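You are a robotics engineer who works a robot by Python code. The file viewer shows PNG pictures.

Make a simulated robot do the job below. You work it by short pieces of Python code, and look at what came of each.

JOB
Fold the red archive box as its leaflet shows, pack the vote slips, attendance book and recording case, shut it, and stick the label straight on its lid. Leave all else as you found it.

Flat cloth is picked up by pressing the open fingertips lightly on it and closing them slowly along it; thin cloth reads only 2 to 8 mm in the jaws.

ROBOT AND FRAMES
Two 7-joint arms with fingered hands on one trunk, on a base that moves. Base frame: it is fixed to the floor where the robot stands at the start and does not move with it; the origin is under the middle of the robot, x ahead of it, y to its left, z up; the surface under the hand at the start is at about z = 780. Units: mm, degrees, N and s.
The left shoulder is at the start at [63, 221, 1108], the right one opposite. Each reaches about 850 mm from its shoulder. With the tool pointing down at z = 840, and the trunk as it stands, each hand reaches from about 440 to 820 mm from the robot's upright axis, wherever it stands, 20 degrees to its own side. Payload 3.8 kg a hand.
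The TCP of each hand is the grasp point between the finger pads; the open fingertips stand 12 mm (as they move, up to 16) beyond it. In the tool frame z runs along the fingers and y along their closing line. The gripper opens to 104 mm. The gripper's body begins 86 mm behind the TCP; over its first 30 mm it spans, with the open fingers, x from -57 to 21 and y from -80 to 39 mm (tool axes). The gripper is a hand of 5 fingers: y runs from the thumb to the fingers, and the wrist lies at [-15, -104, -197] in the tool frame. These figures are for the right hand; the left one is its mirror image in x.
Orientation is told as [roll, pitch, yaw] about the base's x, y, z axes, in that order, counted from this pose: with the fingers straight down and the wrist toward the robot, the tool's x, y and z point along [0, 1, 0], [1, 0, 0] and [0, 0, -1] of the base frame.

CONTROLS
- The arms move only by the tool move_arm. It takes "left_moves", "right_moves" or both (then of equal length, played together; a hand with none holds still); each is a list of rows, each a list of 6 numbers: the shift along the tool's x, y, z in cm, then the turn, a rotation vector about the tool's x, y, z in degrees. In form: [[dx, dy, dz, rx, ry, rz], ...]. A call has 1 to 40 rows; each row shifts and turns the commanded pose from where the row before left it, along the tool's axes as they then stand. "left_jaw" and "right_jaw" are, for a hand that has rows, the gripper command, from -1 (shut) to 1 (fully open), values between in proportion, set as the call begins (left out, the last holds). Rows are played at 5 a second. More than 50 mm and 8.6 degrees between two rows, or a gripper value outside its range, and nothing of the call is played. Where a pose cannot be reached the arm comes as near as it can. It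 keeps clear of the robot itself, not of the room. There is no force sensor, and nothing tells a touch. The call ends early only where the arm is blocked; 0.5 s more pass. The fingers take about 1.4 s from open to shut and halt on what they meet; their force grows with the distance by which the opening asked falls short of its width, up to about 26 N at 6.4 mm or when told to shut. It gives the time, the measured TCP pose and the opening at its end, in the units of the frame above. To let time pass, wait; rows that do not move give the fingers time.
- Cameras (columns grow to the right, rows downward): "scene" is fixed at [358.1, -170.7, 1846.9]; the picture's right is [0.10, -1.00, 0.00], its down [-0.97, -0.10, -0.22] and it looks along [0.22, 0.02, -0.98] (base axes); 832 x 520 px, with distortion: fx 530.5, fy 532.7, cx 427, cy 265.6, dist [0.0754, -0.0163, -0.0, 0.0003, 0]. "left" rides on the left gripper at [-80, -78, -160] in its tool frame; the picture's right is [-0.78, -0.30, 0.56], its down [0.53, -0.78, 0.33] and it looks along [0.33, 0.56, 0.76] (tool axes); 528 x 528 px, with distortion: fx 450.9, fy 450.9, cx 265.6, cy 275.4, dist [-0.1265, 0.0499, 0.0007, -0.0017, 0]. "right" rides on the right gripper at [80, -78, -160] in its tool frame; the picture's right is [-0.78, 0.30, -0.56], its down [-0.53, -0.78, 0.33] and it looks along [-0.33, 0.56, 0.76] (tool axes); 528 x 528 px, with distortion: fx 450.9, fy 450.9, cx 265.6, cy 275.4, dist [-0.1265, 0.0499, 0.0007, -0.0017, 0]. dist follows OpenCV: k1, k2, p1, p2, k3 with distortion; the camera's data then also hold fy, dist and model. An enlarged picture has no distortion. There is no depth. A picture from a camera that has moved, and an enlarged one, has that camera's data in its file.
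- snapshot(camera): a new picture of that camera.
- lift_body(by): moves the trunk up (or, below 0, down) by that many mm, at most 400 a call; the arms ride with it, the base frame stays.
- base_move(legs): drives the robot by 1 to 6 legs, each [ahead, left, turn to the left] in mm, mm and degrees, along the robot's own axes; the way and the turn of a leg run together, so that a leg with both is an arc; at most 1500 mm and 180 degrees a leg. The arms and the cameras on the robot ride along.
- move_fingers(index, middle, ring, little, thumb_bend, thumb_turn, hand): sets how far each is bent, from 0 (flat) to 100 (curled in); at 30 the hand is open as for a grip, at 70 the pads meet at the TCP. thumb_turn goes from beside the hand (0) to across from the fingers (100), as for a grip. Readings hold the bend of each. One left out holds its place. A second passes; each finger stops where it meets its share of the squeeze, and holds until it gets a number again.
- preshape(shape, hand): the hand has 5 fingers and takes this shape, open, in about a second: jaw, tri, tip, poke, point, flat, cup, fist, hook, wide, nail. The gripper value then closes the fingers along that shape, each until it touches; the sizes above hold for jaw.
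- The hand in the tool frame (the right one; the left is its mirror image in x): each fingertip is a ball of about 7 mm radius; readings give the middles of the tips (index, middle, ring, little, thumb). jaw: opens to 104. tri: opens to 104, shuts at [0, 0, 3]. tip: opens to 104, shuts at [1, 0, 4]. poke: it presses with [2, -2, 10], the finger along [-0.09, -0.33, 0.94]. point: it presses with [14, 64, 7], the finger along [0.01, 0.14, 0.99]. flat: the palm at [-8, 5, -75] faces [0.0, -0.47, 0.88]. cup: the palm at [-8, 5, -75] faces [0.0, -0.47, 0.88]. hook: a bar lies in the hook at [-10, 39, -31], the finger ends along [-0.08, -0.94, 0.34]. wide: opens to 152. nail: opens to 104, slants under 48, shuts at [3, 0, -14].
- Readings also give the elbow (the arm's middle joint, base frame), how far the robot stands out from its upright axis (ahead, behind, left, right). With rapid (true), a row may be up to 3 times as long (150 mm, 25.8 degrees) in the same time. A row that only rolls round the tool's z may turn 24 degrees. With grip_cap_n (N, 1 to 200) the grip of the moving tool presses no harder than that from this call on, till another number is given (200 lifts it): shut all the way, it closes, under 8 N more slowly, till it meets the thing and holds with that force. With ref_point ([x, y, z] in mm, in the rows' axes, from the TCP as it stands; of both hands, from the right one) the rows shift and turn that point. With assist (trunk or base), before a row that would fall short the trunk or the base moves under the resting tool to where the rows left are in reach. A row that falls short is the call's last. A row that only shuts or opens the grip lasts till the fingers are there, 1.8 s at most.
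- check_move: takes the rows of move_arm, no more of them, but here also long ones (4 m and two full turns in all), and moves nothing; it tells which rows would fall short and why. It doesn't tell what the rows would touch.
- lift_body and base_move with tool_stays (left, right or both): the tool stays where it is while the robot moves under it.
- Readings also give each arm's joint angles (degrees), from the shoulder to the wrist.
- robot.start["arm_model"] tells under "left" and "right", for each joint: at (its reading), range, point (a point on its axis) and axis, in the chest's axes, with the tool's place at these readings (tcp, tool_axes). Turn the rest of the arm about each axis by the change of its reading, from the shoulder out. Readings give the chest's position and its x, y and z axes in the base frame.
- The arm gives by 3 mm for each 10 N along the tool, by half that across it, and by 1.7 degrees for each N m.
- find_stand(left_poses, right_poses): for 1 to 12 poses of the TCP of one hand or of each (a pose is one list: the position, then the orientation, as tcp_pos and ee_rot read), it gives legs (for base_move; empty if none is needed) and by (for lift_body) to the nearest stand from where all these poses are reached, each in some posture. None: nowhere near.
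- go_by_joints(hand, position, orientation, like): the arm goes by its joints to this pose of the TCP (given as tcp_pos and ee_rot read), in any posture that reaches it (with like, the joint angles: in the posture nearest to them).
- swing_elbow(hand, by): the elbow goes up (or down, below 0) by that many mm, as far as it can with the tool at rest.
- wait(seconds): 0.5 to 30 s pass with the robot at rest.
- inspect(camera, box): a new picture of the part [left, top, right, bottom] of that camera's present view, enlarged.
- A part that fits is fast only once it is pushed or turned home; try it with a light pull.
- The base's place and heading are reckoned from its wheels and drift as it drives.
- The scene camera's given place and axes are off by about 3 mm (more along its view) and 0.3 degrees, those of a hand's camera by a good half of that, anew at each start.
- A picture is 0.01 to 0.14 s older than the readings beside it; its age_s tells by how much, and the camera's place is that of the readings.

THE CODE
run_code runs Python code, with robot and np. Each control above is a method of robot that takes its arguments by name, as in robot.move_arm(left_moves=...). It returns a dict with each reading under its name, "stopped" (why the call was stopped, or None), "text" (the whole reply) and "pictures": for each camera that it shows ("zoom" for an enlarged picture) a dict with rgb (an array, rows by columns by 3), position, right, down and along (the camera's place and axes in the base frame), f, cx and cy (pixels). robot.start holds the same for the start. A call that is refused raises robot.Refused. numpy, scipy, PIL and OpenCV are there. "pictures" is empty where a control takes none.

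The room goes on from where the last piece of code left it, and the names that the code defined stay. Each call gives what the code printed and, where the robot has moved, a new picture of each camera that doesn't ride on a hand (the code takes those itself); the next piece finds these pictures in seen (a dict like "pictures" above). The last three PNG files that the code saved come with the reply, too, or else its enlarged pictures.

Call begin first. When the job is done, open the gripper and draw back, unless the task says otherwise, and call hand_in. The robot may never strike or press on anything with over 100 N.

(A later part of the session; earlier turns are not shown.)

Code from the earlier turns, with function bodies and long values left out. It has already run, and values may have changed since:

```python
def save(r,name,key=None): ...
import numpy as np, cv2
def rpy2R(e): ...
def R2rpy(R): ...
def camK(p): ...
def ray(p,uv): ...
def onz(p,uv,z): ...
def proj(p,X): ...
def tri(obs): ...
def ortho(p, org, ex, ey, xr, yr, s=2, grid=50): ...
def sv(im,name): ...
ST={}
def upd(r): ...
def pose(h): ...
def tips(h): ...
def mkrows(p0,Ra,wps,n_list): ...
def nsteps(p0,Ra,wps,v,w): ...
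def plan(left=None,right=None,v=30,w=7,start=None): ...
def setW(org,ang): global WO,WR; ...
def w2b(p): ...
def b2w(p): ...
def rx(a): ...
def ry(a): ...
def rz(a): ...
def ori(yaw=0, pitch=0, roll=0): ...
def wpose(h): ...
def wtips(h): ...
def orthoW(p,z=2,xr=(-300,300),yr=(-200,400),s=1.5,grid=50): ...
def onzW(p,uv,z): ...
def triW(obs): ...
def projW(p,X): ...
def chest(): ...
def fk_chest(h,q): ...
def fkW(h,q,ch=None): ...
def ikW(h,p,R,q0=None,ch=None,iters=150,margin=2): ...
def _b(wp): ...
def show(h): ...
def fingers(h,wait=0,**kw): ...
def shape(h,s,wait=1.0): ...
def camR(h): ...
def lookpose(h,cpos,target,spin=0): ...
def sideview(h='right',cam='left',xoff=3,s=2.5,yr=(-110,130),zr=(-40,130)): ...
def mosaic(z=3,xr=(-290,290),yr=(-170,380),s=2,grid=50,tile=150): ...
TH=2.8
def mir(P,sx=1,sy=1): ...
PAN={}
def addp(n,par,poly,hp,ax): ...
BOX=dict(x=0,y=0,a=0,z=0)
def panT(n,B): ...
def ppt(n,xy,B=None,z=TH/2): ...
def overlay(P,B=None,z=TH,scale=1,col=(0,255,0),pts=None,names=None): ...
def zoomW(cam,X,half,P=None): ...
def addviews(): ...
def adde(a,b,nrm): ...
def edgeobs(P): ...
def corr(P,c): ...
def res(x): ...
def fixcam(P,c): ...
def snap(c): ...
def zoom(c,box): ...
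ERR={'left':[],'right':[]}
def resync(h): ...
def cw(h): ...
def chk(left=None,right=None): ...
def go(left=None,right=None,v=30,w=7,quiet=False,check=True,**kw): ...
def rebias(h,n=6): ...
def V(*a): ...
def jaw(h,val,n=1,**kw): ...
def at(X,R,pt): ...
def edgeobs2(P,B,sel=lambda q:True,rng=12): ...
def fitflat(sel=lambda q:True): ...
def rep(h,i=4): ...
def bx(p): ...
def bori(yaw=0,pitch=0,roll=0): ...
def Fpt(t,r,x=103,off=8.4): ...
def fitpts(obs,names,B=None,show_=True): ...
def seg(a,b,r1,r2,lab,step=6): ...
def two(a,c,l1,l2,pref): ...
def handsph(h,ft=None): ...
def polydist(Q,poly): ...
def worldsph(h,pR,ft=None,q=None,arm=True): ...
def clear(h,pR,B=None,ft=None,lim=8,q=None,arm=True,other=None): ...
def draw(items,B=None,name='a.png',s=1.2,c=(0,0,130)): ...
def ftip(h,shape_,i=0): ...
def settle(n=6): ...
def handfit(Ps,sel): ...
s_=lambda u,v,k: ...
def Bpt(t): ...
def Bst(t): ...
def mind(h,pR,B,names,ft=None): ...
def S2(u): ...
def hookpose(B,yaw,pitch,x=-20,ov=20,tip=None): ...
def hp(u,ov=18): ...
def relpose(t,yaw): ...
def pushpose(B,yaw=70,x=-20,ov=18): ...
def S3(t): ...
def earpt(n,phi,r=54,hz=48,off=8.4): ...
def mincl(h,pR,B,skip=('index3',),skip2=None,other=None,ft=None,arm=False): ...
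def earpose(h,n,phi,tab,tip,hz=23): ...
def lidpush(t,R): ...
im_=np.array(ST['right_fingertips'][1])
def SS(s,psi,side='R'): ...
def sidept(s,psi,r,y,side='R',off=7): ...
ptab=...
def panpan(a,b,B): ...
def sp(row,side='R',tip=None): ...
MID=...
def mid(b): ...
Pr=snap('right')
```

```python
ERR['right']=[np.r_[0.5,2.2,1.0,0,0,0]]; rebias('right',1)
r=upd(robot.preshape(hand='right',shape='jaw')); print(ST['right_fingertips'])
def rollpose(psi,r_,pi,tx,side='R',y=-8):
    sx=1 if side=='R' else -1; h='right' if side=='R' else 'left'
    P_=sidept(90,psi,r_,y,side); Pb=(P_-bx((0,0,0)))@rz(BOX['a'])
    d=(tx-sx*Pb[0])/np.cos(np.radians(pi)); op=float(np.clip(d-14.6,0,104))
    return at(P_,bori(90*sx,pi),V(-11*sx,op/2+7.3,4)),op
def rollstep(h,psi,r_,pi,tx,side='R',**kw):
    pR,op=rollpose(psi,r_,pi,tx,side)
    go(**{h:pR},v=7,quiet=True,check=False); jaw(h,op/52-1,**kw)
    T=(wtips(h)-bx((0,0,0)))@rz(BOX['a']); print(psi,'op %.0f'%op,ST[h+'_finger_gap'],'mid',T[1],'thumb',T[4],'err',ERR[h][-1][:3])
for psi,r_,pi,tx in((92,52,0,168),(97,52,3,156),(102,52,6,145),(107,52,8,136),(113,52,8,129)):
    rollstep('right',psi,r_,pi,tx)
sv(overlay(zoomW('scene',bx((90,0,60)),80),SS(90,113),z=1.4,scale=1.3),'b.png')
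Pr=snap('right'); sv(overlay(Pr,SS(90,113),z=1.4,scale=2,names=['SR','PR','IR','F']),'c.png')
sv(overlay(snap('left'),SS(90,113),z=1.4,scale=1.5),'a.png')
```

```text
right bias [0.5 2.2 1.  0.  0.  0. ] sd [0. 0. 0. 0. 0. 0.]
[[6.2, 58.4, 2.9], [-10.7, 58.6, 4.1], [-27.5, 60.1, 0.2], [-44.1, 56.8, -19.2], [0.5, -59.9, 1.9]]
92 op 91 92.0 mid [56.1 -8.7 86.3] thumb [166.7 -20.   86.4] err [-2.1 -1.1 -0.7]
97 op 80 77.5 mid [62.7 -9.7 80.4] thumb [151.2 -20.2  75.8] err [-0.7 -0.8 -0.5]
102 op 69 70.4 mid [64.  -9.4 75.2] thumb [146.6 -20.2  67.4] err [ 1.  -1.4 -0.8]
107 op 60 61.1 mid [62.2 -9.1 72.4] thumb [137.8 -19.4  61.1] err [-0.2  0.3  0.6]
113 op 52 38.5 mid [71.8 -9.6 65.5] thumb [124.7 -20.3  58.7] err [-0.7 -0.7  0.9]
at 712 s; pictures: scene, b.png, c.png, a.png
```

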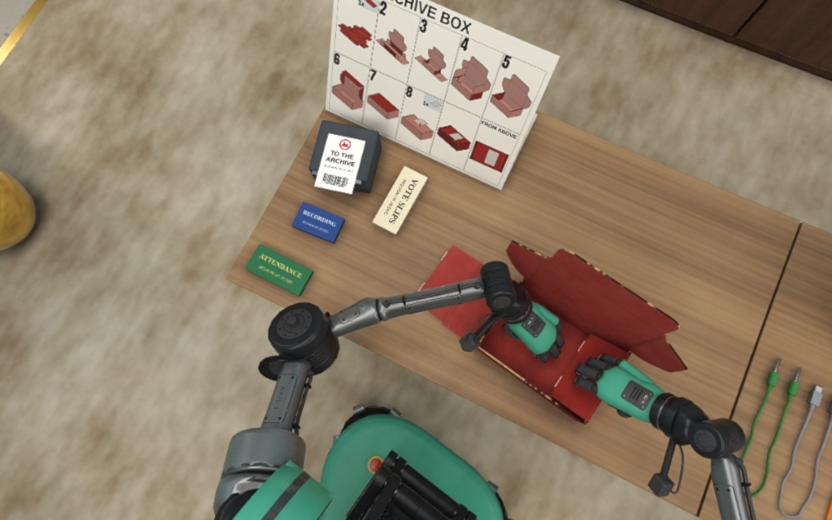

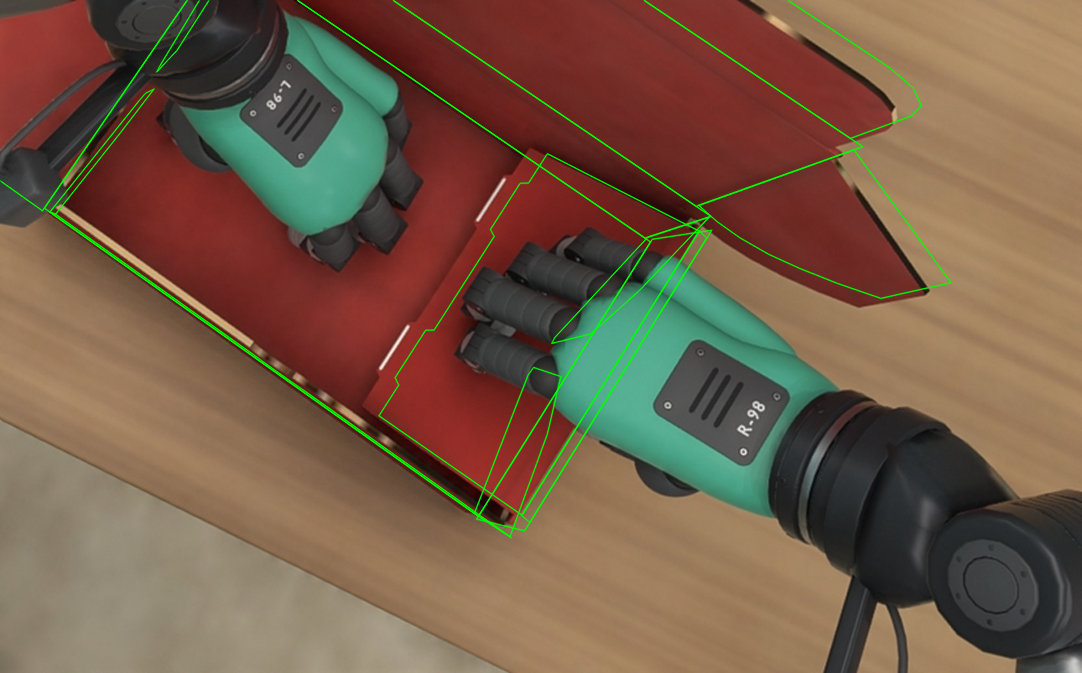

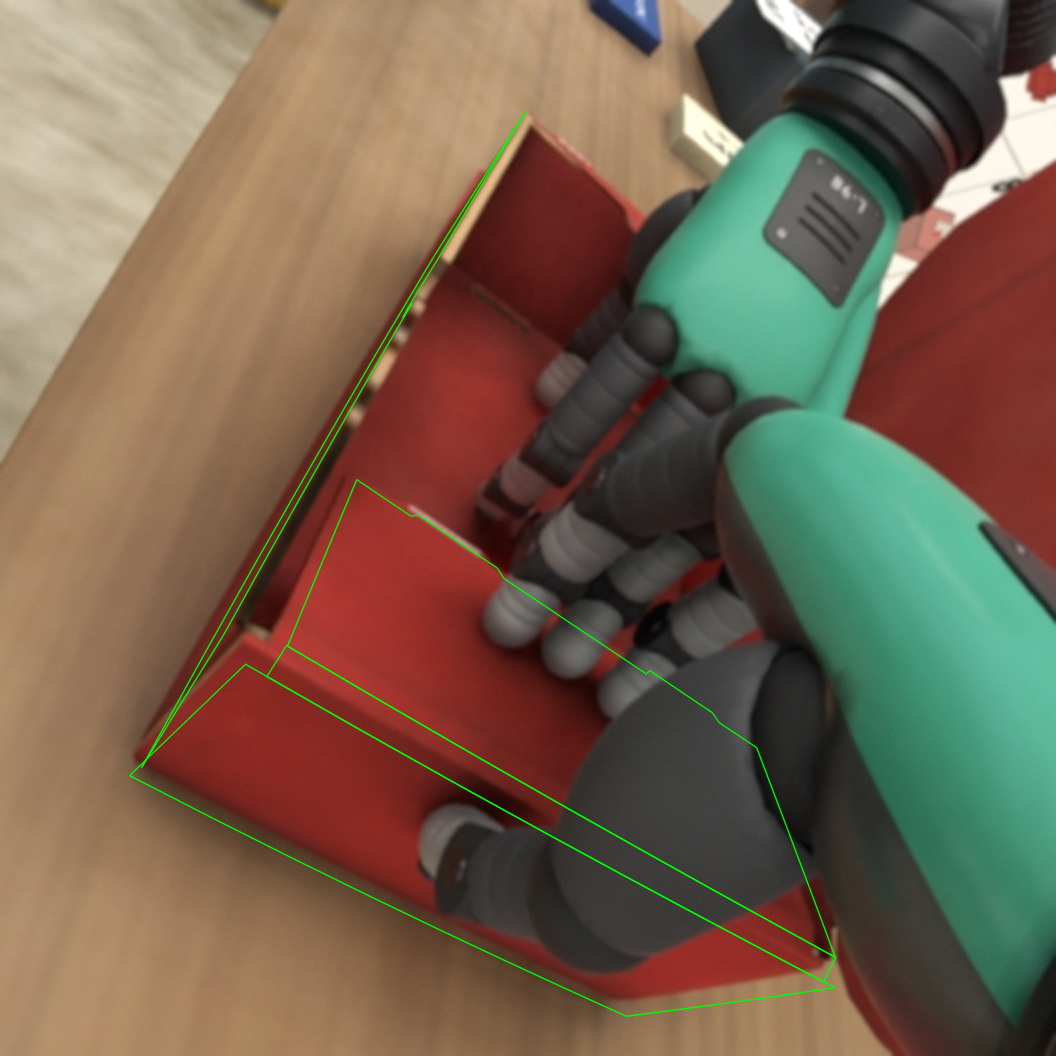

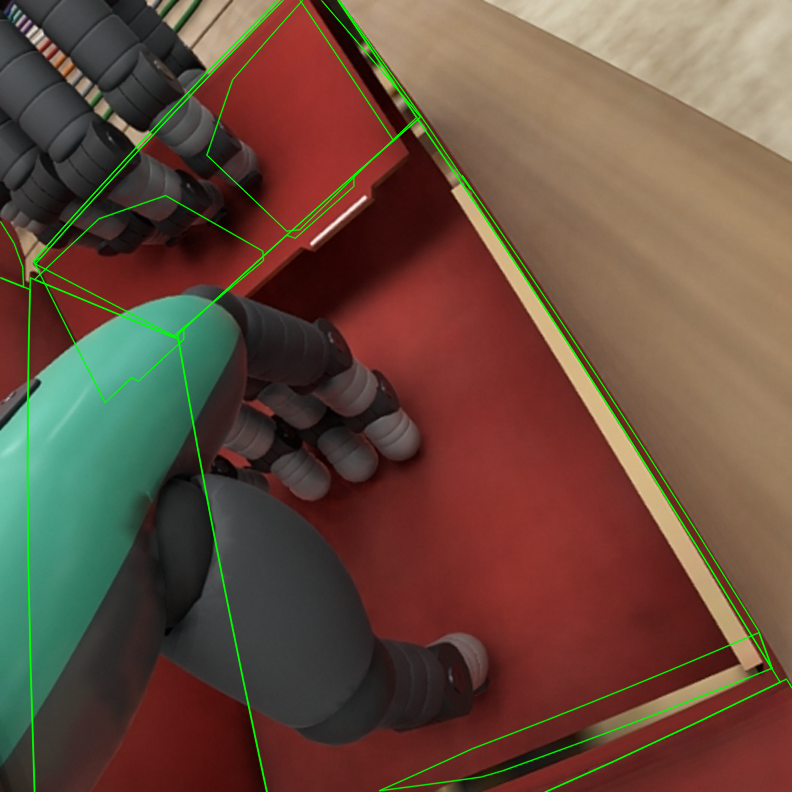

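```python
P=fitflat(lambda q:q[0]<0 and abs(q[1])<76)
print(ST['right_bend'],ST['right_fingertips'])
Zs=zoomW('scene',bx((90,0,60)),80); Pr=snap('right'); Pl=snap('left')
Bq={**SS(94,112),'B':87,'F':85}
sv(overlay(Zs,Bq,z=1.4,scale=1.5),'b.png'); sv(overlay(Pr,Bq,z=1.4,scale=2,names=['SR','PR','IR','F']),'c.png')
```

```text
box [-7.89, -44.55, -0.02] 19 0.04
[57.0, 56.0, 57.0, 58.0, 55.0, 100.0] [[6.7, 24.2, 3.2], [-10.4, 26.2, 3.6], [-27.8, 23.3, 0.1], [-41.3, 25.1, -11.5], [0.2, -27.1, 3.2]]
at 712 s; pictures: b.png, c.png
```

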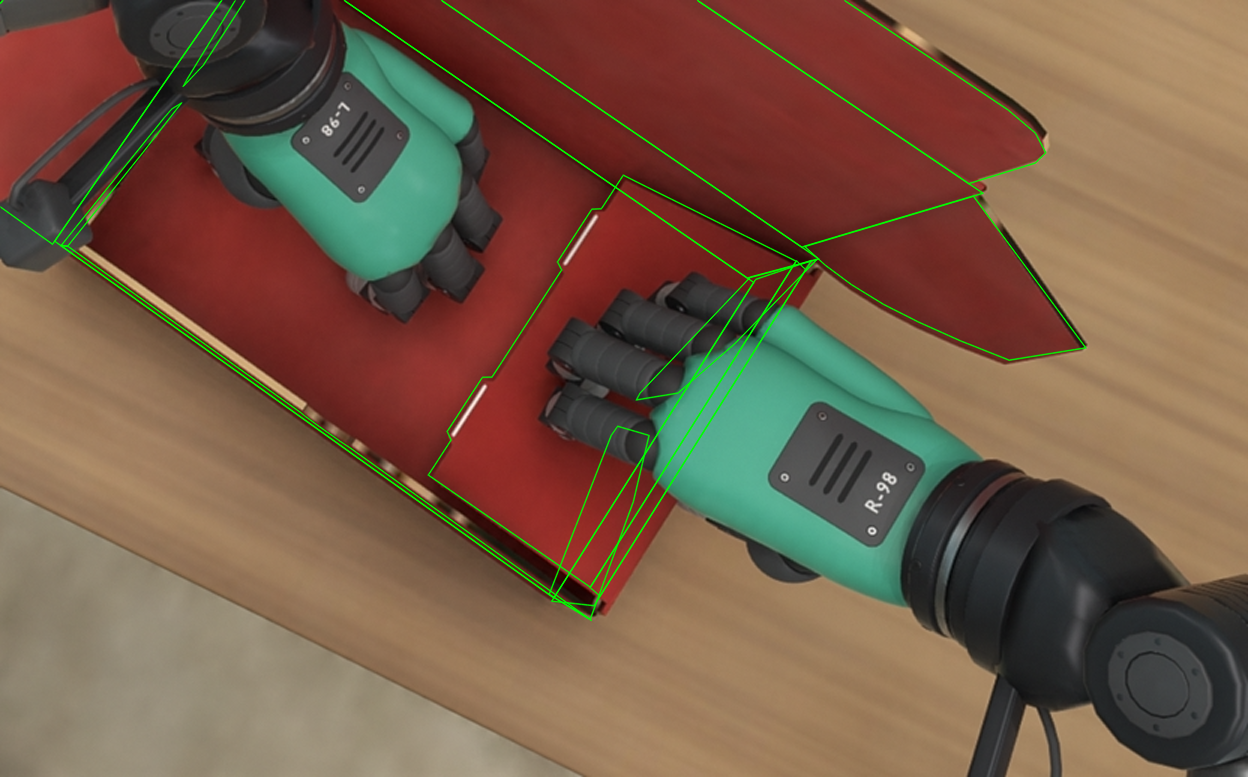

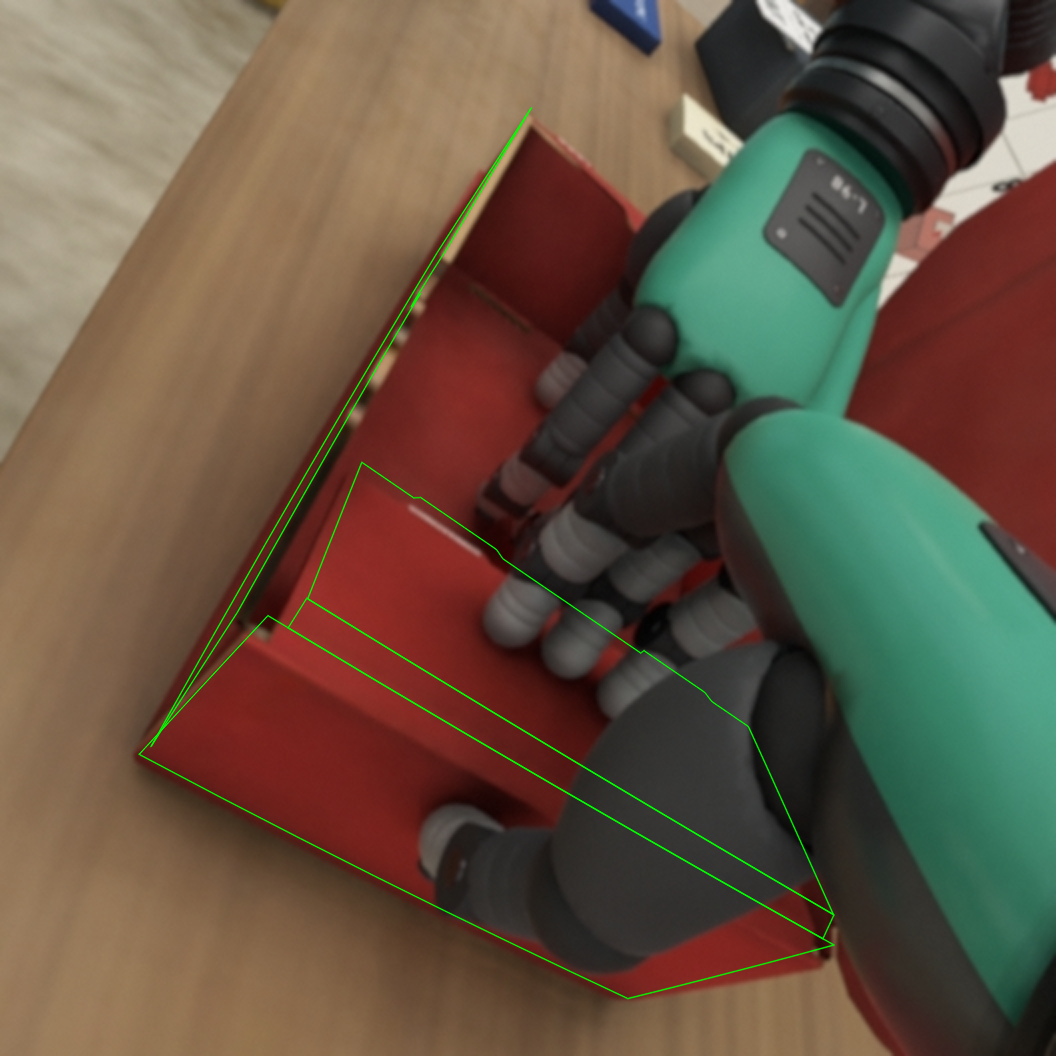

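```python
BOX.update(B=86.5,F=85.5)
def rollpose2(psi,r_,pi,tx,side='R',y=-8):
    sx=1 if side=='R' else -1
    P_=sidept(90,psi,r_,y,side); Pb=(P_-bx((0,0,0)))@rz(BOX['a'])
    d=(tx-sx*Pb[0])/np.cos(np.radians(pi)); b=30+(59.5-d/2)/1.31
    return at(P_,bori(90*sx,pi),V(-11*sx,d/2,4)),float(np.clip(b,30,75))
def inbox(X): return (X-bx((0,0,0)))@rz(BOX['a'])
def rollstep2(h,psi,r_,pi,tx,side='R'):
    pR,b=rollpose2(psi,r_,pi,tx,side)
    go(**{h:pR},v=7,quiet=True,check=False); fingers(h,index=b,middle=b,ring=b,little=b,thumb_bend=b)
    T=inbox(wtips(h)); print(psi,'b %.1f'%b,ST[h+'_bend'],'mid',T[1],'thumb',T[4],'err',ERR[h][-1][:3])
for psi,r_,pi,tx in((128,45,6,129),(137,47,4,129),(146,49,2,129),(154,51,0,129),(161,52,-2,129)):
    rollstep2('right',psi,r_,pi,tx)
sv(overlay(zoomW('scene',bx((90,0,60)),80),SS(90,161),z=1.4,scale=1.3),'b.png')
Pr=snap('right'); sv(overlay(Pr,SS(90,161),z=1.4,scale=2,names=['SR','PR','IR','F']),'c.png')
sv(overlay(snap('left'),SS(90,161),z=1.4,scale=1.5,names=['SR','PR','IR','F','base']),'a.png')
```

```text
128 b 54.0 [54.0, 54.0, 54.0, 54.0, 52.0, 100.0] mid [ 71.5 -10.6  58.6] thumb [129.9 -18.9  52.7] err [-1.3 -0.8 -0.2]
137 b 54.9 [54.0, 55.0, 54.0, 54.0, 54.0, 100.0] mid [ 74.4 -12.3  49.7] thumb [131.1 -20.2  45. ] err [-0.  -1.1 -0.8]
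146 b 56.3 [52.0, 54.0, 56.0, 56.0, 56.0, 100.0] mid [76.  -9.3 40. ] thumb [130.6 -19.1  39.8] err [-1.2 -1.5  1.2]
154 b 58.0 [57.0, 60.0, 57.0, 56.0, 58.0, 100.0] mid [84.8 -9.8 35.4] thumb [130.6 -19.1  35. ] err [-2.4 -0.1 -0.1]
161 b 59.9 [58.0, 56.0, 59.0, 59.0, 59.0, 100.0] mid [83.3 -8.5 28.8] thumb [131.3 -21.1  30.2] err [-1.7 -0.6 -1.2]
at 723 s; pictures: scene, b.png, c.png, a.png
```

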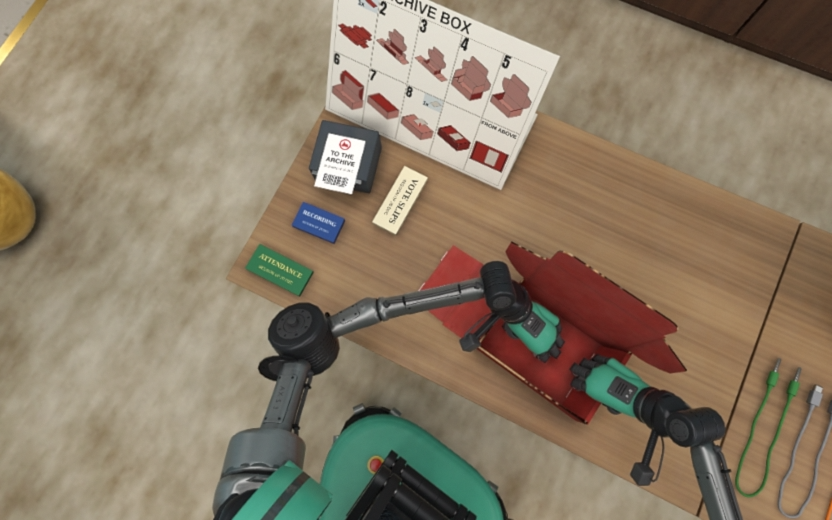

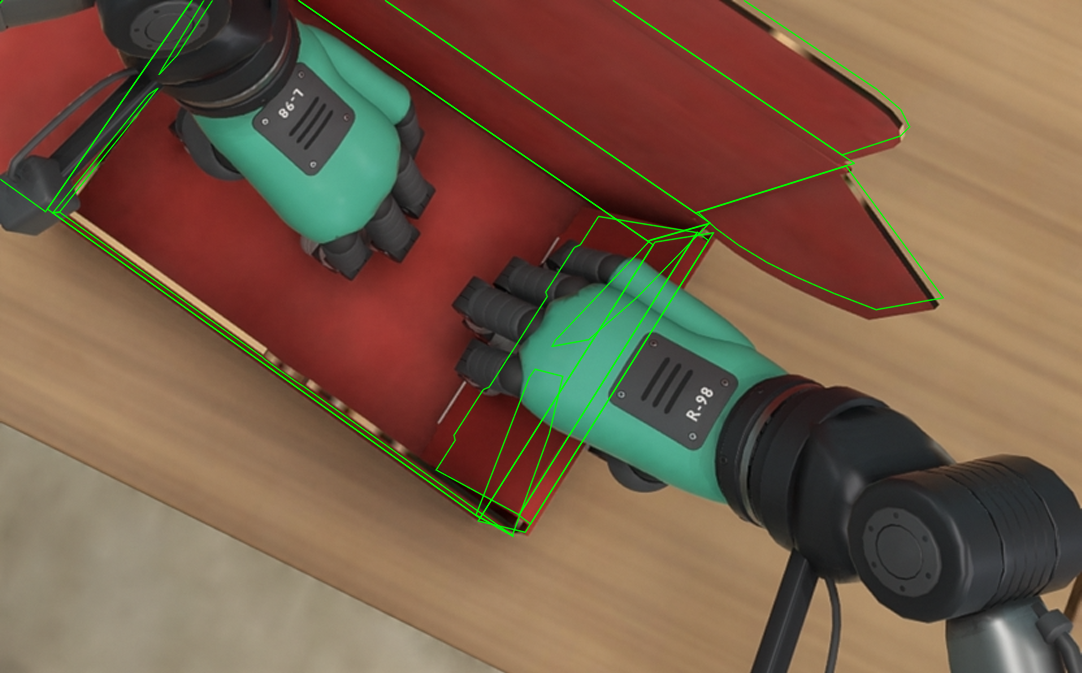

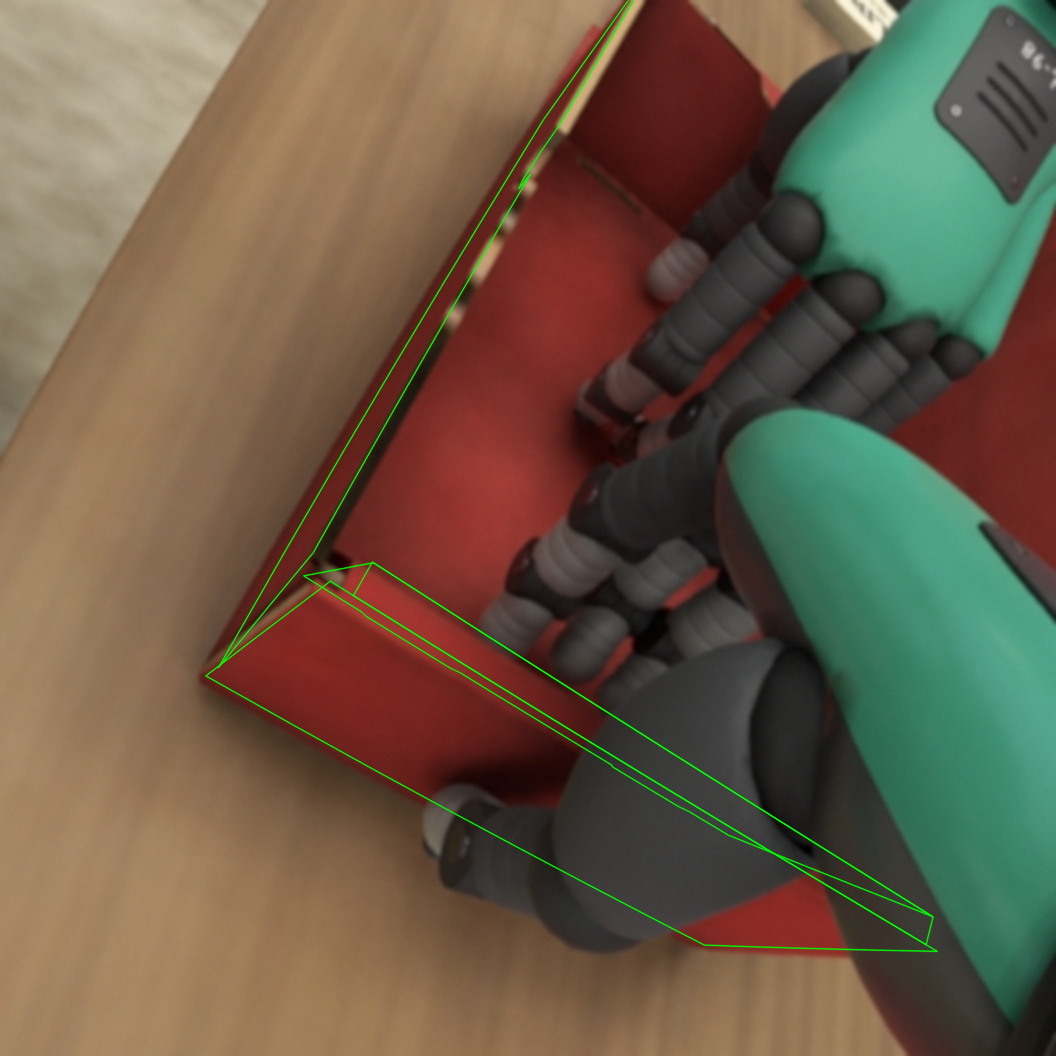

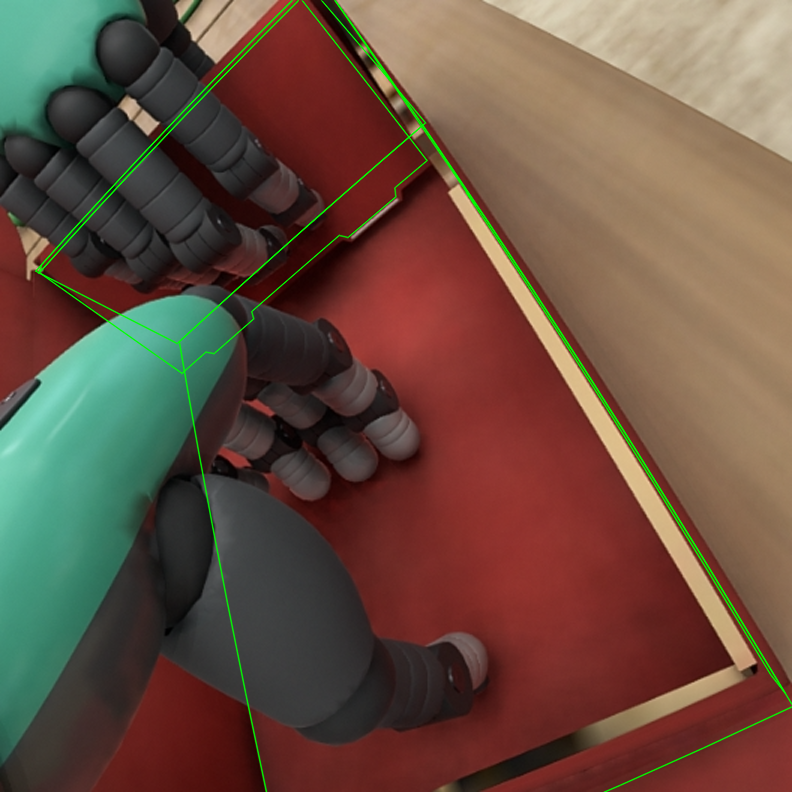

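```python
BOX.update(B=87,F=88)
for psi,r_,pi,tx in((168,52,-3,128),(174,52,-4,128),(180,52,-5,128)):
    rollstep2('right',psi,r_,pi,tx)
sv(overlay(zoomW('scene',bx((100,0,30)),50),SS(90,180),z=1.4,scale=1.3,names=['SR','PR','IR','F','base']),'b.png')
Pl=snap('left'); Z=zoomW('left',bx((110,-35,5)),70,Pl); sv(np.hstack([Z['rgb'],overlay(Z,SS(90,180),z=1.4,names=['IR','base'])]),'a.png')
Pr=snap('right'); sv(overlay(Pr,SS(90,180),z=1.4,scale=1.5,names=['SR','PR','IR','F']),'c.png')
```

```text
168 b 62.5 [63.0, 63.0, 62.0, 62.0, 61.0, 100.0] mid [92.9 -9.7 26.1] thumb [130.4 -20.4  29.4] err [-1.2 -2.2 -1.5]
right at [102.  -64.   31.4] err [-3.5 -0.4  2. ] rot err [0.2 0.3 0.1] q [ 82.  47. -81.  92. 103. -64. -52.]
174 b 64.4 [63.0, 63.0, 64.0, 64.0, 62.0, 100.0] mid [ 95.1 -10.7  24.3] thumb [128.7 -19.2  28. ] err [-3.5 -0.4  2. ]
right at [103.2 -63.1  30.3] err [-4.9  0.4  2.4] rot err [0.1 0.4 0.4] q [ 82.  46. -81.  92. 102. -64. -52.]
180 b 66.5 [64.0, 63.0, 67.0, 65.0, 69.0, 100.0] mid [97.8 -6.9 22.8] thumb [133.  -19.   27.4] err [-4.9  0.4  2.4]
at 728 s; pictures: scene, b.png, a.png, c.png
```

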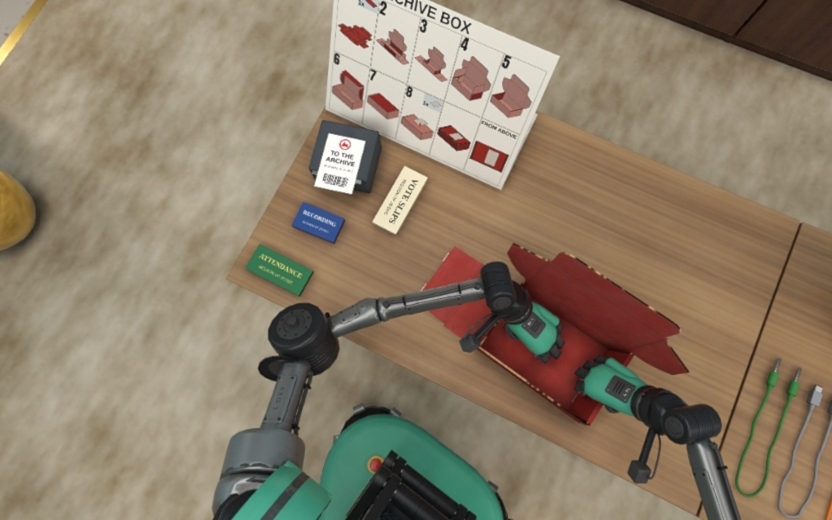

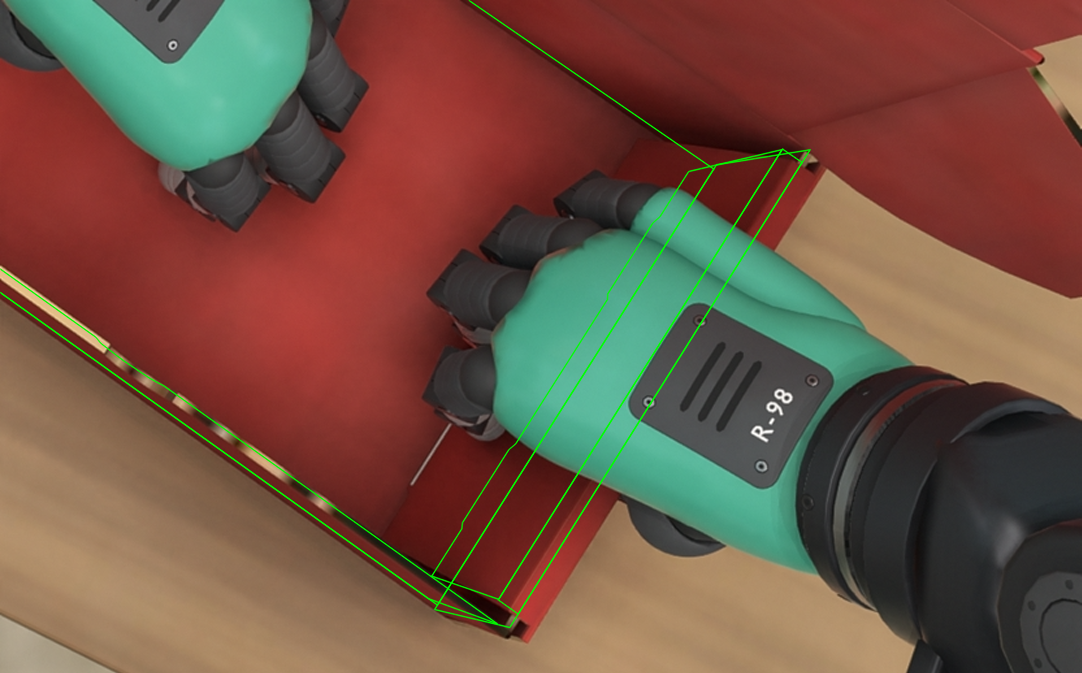

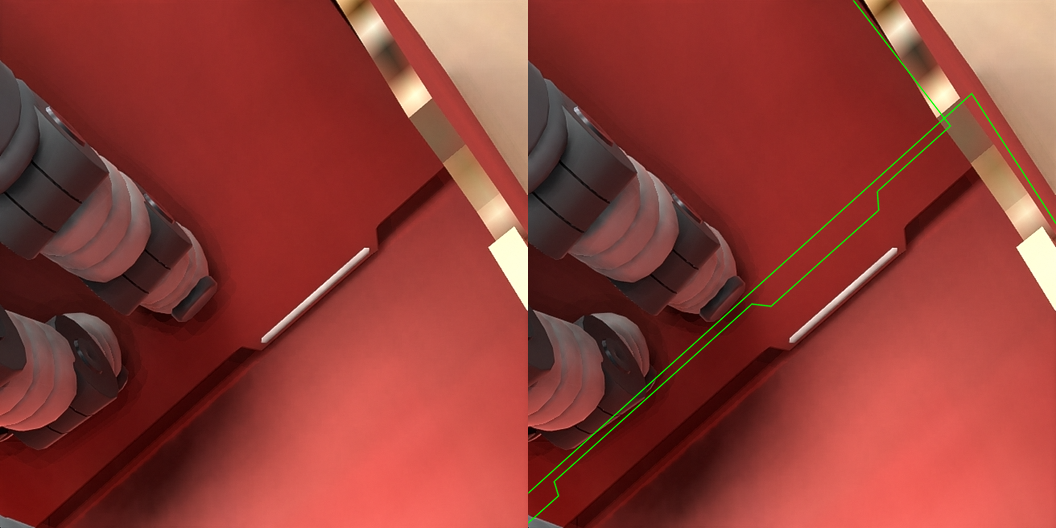

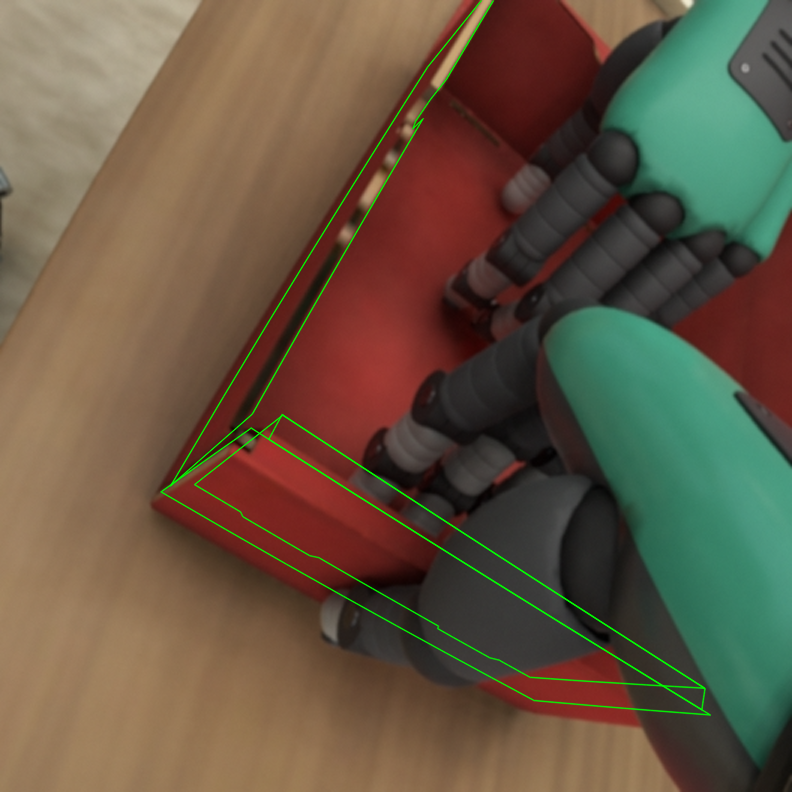

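```python
p_,R_=cw('right'); go(right=(p_+[-5,0,0],R_),v=5,check=False)
P=fitflat(lambda q:q[0]<0 and abs(q[1])<76)
print(inbox(wtips('right')), wpose('left')[0]-cw('left')[0])
go(right=(bx((112,-16,25)),bori(90,-8)),v=4,check=False); print(inbox(wtips('right')))
go(right=(bx((113,-16,20)),bori(90,-8)),v=4,check=False); print(inbox(wtips('right')))
jaw('right',-1,n=5); upd(robot.wait(seconds=1)); print(inbox(wtips('right')),ST['right_finger_gap'],wpose('right')[0]-cw('right')[0])
Pl=snap('left'); Z=zoomW('left',bx((110,-35,5)),70,Pl); sv(np.hstack([Z['rgb'],overlay(Z,SS(90,180),z=1.4,names=['IR','base'])]),'a.png')
sv(overlay(zoomW('scene',bx((100,0,30)),50),SS(90,180),z=1.4,scale=1.3,names=['SR','PR','IR','F','base']),'b.png')
```

```text
right at [100.8 -64.2  29.7] err [-2.3 -0.6  1.8] rot err [0.2 0.1 0.1] q [ 83.  46. -81.  92. 102. -64. -51.]
box [-3.91, -44.16, 0.12] 20 0.06
[[ 94.  -28.4  24. ]
 [ 93.2  -8.5  22.8]
 [ 94.9   8.2  28.5]
 [ 89.   23.2  41.1]
 [128.9 -19.3  25.8]] [ 1.9 -1.   6.2]
right at [102.4 -62.1  30.2] err [-5.7 -2.2  5.2] rot err [0.3 0.8 0.3] q [ 84.  45. -82.  92. 100. -66. -50.]
[[ 95.  -27.   23.6]
 [ 94.5  -5.7  22.9]
 [ 92.2   8.8  27.2]
 [ 89.9  25.2  41. ]
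 [130.6 -17.1  27.3]]
right at [102.5 -61.8  29.7] err [-6.6 -1.9  9.7] rot err [0.5 0.9 0.4] q [ 83.  45. -82.  92. 100. -66. -50.]
[[ 95.2 -26.7  23.1]
 [ 94.7  -5.4  22.4]
 [ 93.4   9.   27.7]
 [ 90.   25.4  40.7]
 [130.8 -16.7  26.7]]
[[108.  -24.5  21.8]
 [107.5  -7.6  22.2]
 [107.    8.7  25.4]
 [106.3  25.9  36.8]
 [127.  -18.7  24.1]] 1.9 [ 0.8 -1.7  6. ]
at 733 s; pictures: scene, a.png, b.png
```

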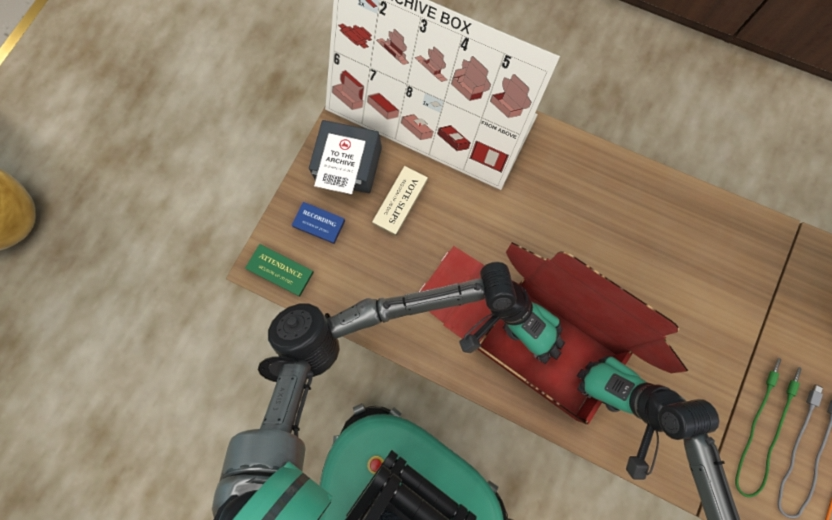

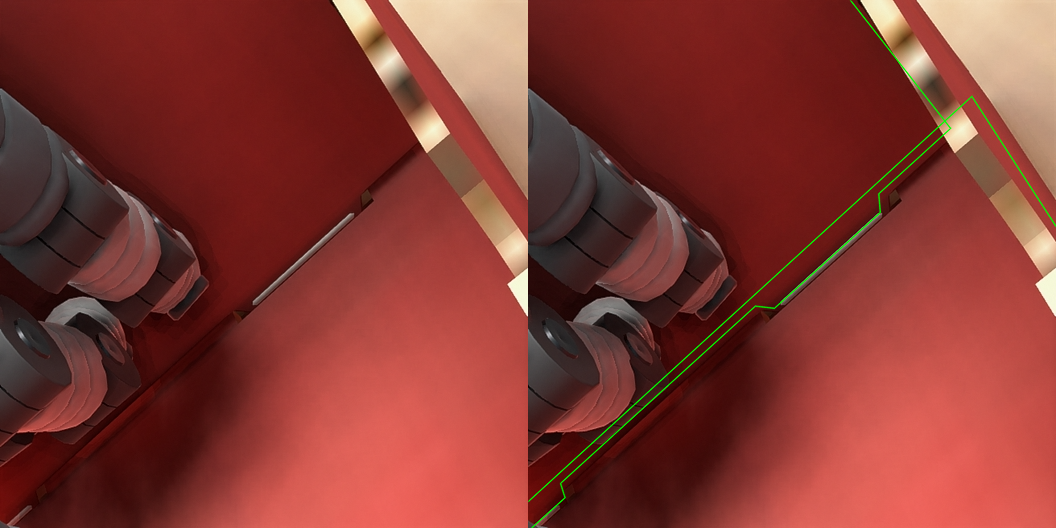

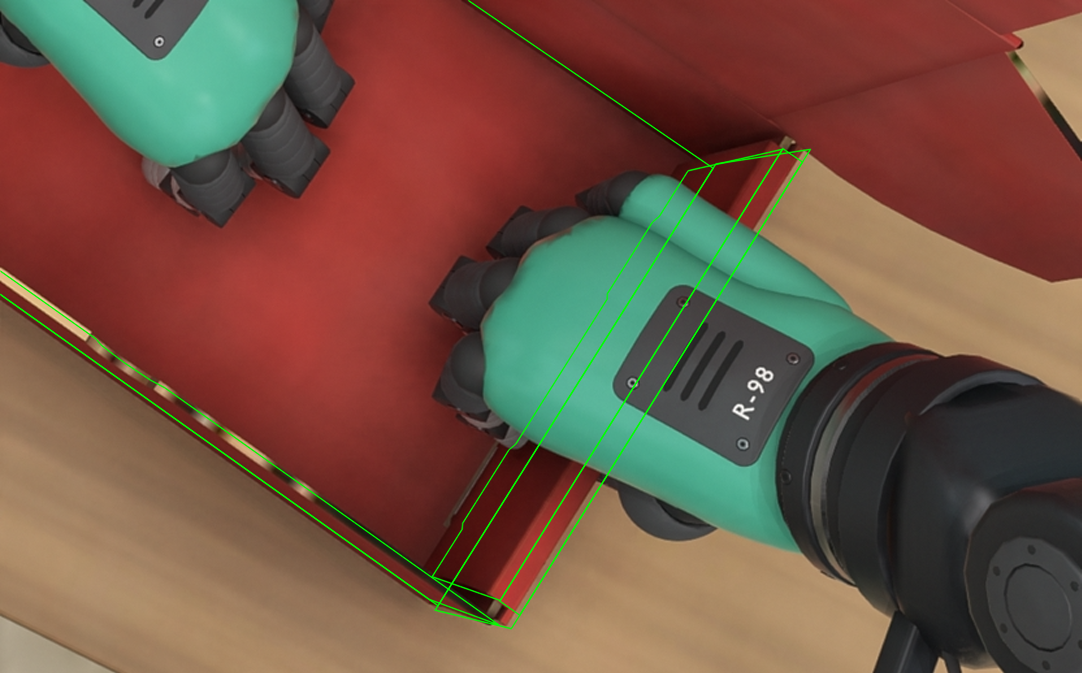

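```python
p_,R_=cw('right'); go(right=(p_+[0,0,6],R_),v=5,check=False)
jaw('right',-0.1); upd(robot.wait(seconds=1))
p_,R_=cw('right'); go(right=[(p_+[0,0,90],bori(90,0)),(V(200,-70,150),bori(70,0))],v=15)
BOX.update(SR=90,PR=90,IR=90,eFR=90,eBR=90)
P=fitflat(lambda q:q[0]<0 and abs(q[1])<76)
Pl=snap('left'); sv(overlay(Pl,z=1.4,scale=1.5,names=['SR','PR','IR','F','base']),'a.png')
sv(overlay(zoomW('scene',bx((80,0,30)),60),z=1.4,scale=1.3,names=['F','base','B','lid']),'b.png')
sv(snap('right'),'c.png')
```

```text
right at [108.4 -60.5  27.1] err [-0.8 -0.6  1.1] rot err [ 0.3 -0.2  0.3] q [ 84.  45. -82.  92.  99. -66. -50.]
right at [197.7 -73.3 149.1] err [-2.3 -3.3 -0.9] rot err [ 0.1 -0.3  0.2] q [ 89.  67. -73. 104. 108. -67. -37.]
box [-6.04, -43.97, 0.23] 20 0.05
at 739 s; pictures: scene, a.png, b.png, c.png
```

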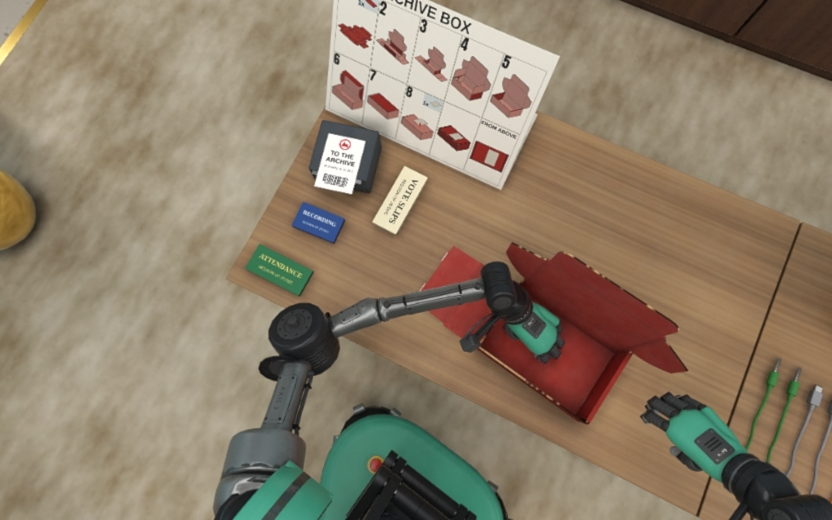

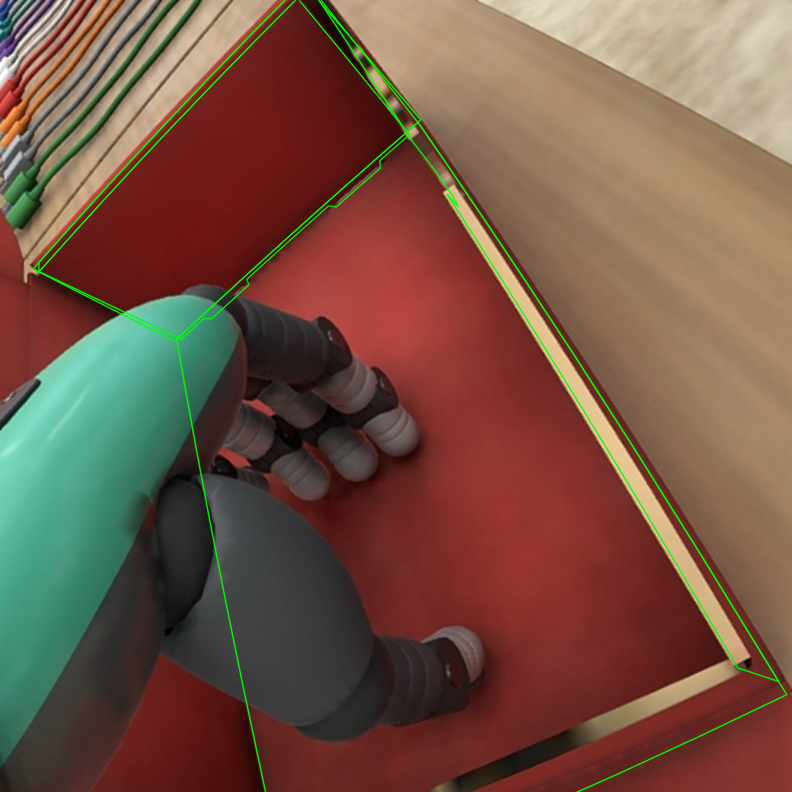

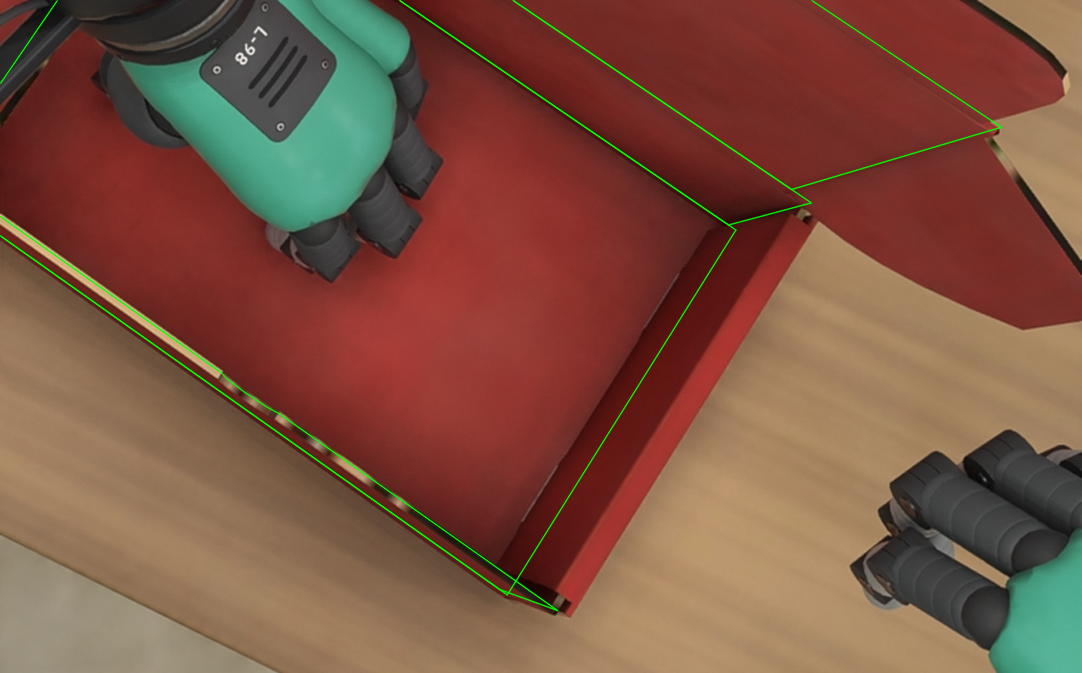

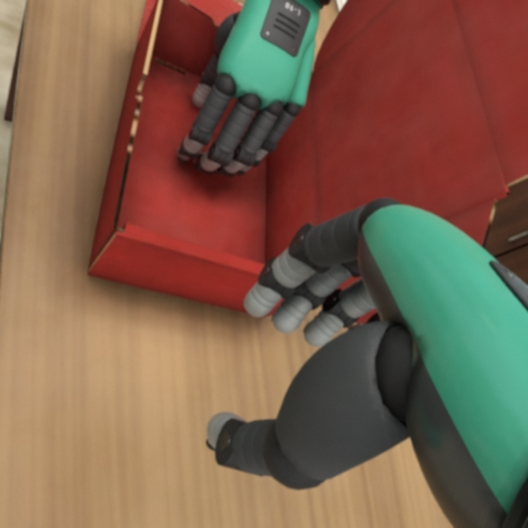

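```python
p_,R_=cw('left'); go(left=[(p_+[0,0,120],R_),(V(-330,-90,170),ori(-30))],v=25)
jaw('left',1.0)
go(left=(V(-560,-80,170),ori(10)))
La=snap('left'); sv(La,'a.png')
go(left=(V(-560,-160,150),ori(-10,15)))
Lb=snap('left'); sv(Lb,'b.png')
go(left=(V(-300,-120,170),ori(-30)))
MI=mosaic(z=20,xr=(-700,-340),yr=(-300,160),s=2.5,tile=130); sv(MI,'c.png')
```

```text
left at [-329.9  -90.3  169.2] err [ 0.1 -0.3 -0.8] rot err [ 0.2 -0.1 -0.2] q [ 57.  88. -38. 116.  94. -60.  -3.]
left at [-559.4  -80.7  170.8] err [ 0.6 -0.7  0.8] rot err [0. 0. 0.] q [ 52.  99. -40.  95.  90. -54.  11.]
left at [-558.  -160.1  150.9] err [ 2.  -0.1  0.9] rot err [ 0.1  0.1 -0.2] q [ 77. 118. -78. 105. 132. -33. -44.]
left at [-298.5 -120.4  168.6] err [ 1.5 -0.4 -1.4] rot err [-0.   0.1  0. ] q [ 56.  92. -39. 126.  92. -58.   5.]
at 754 s; pictures: scene, a.png, b.png, c.png
```

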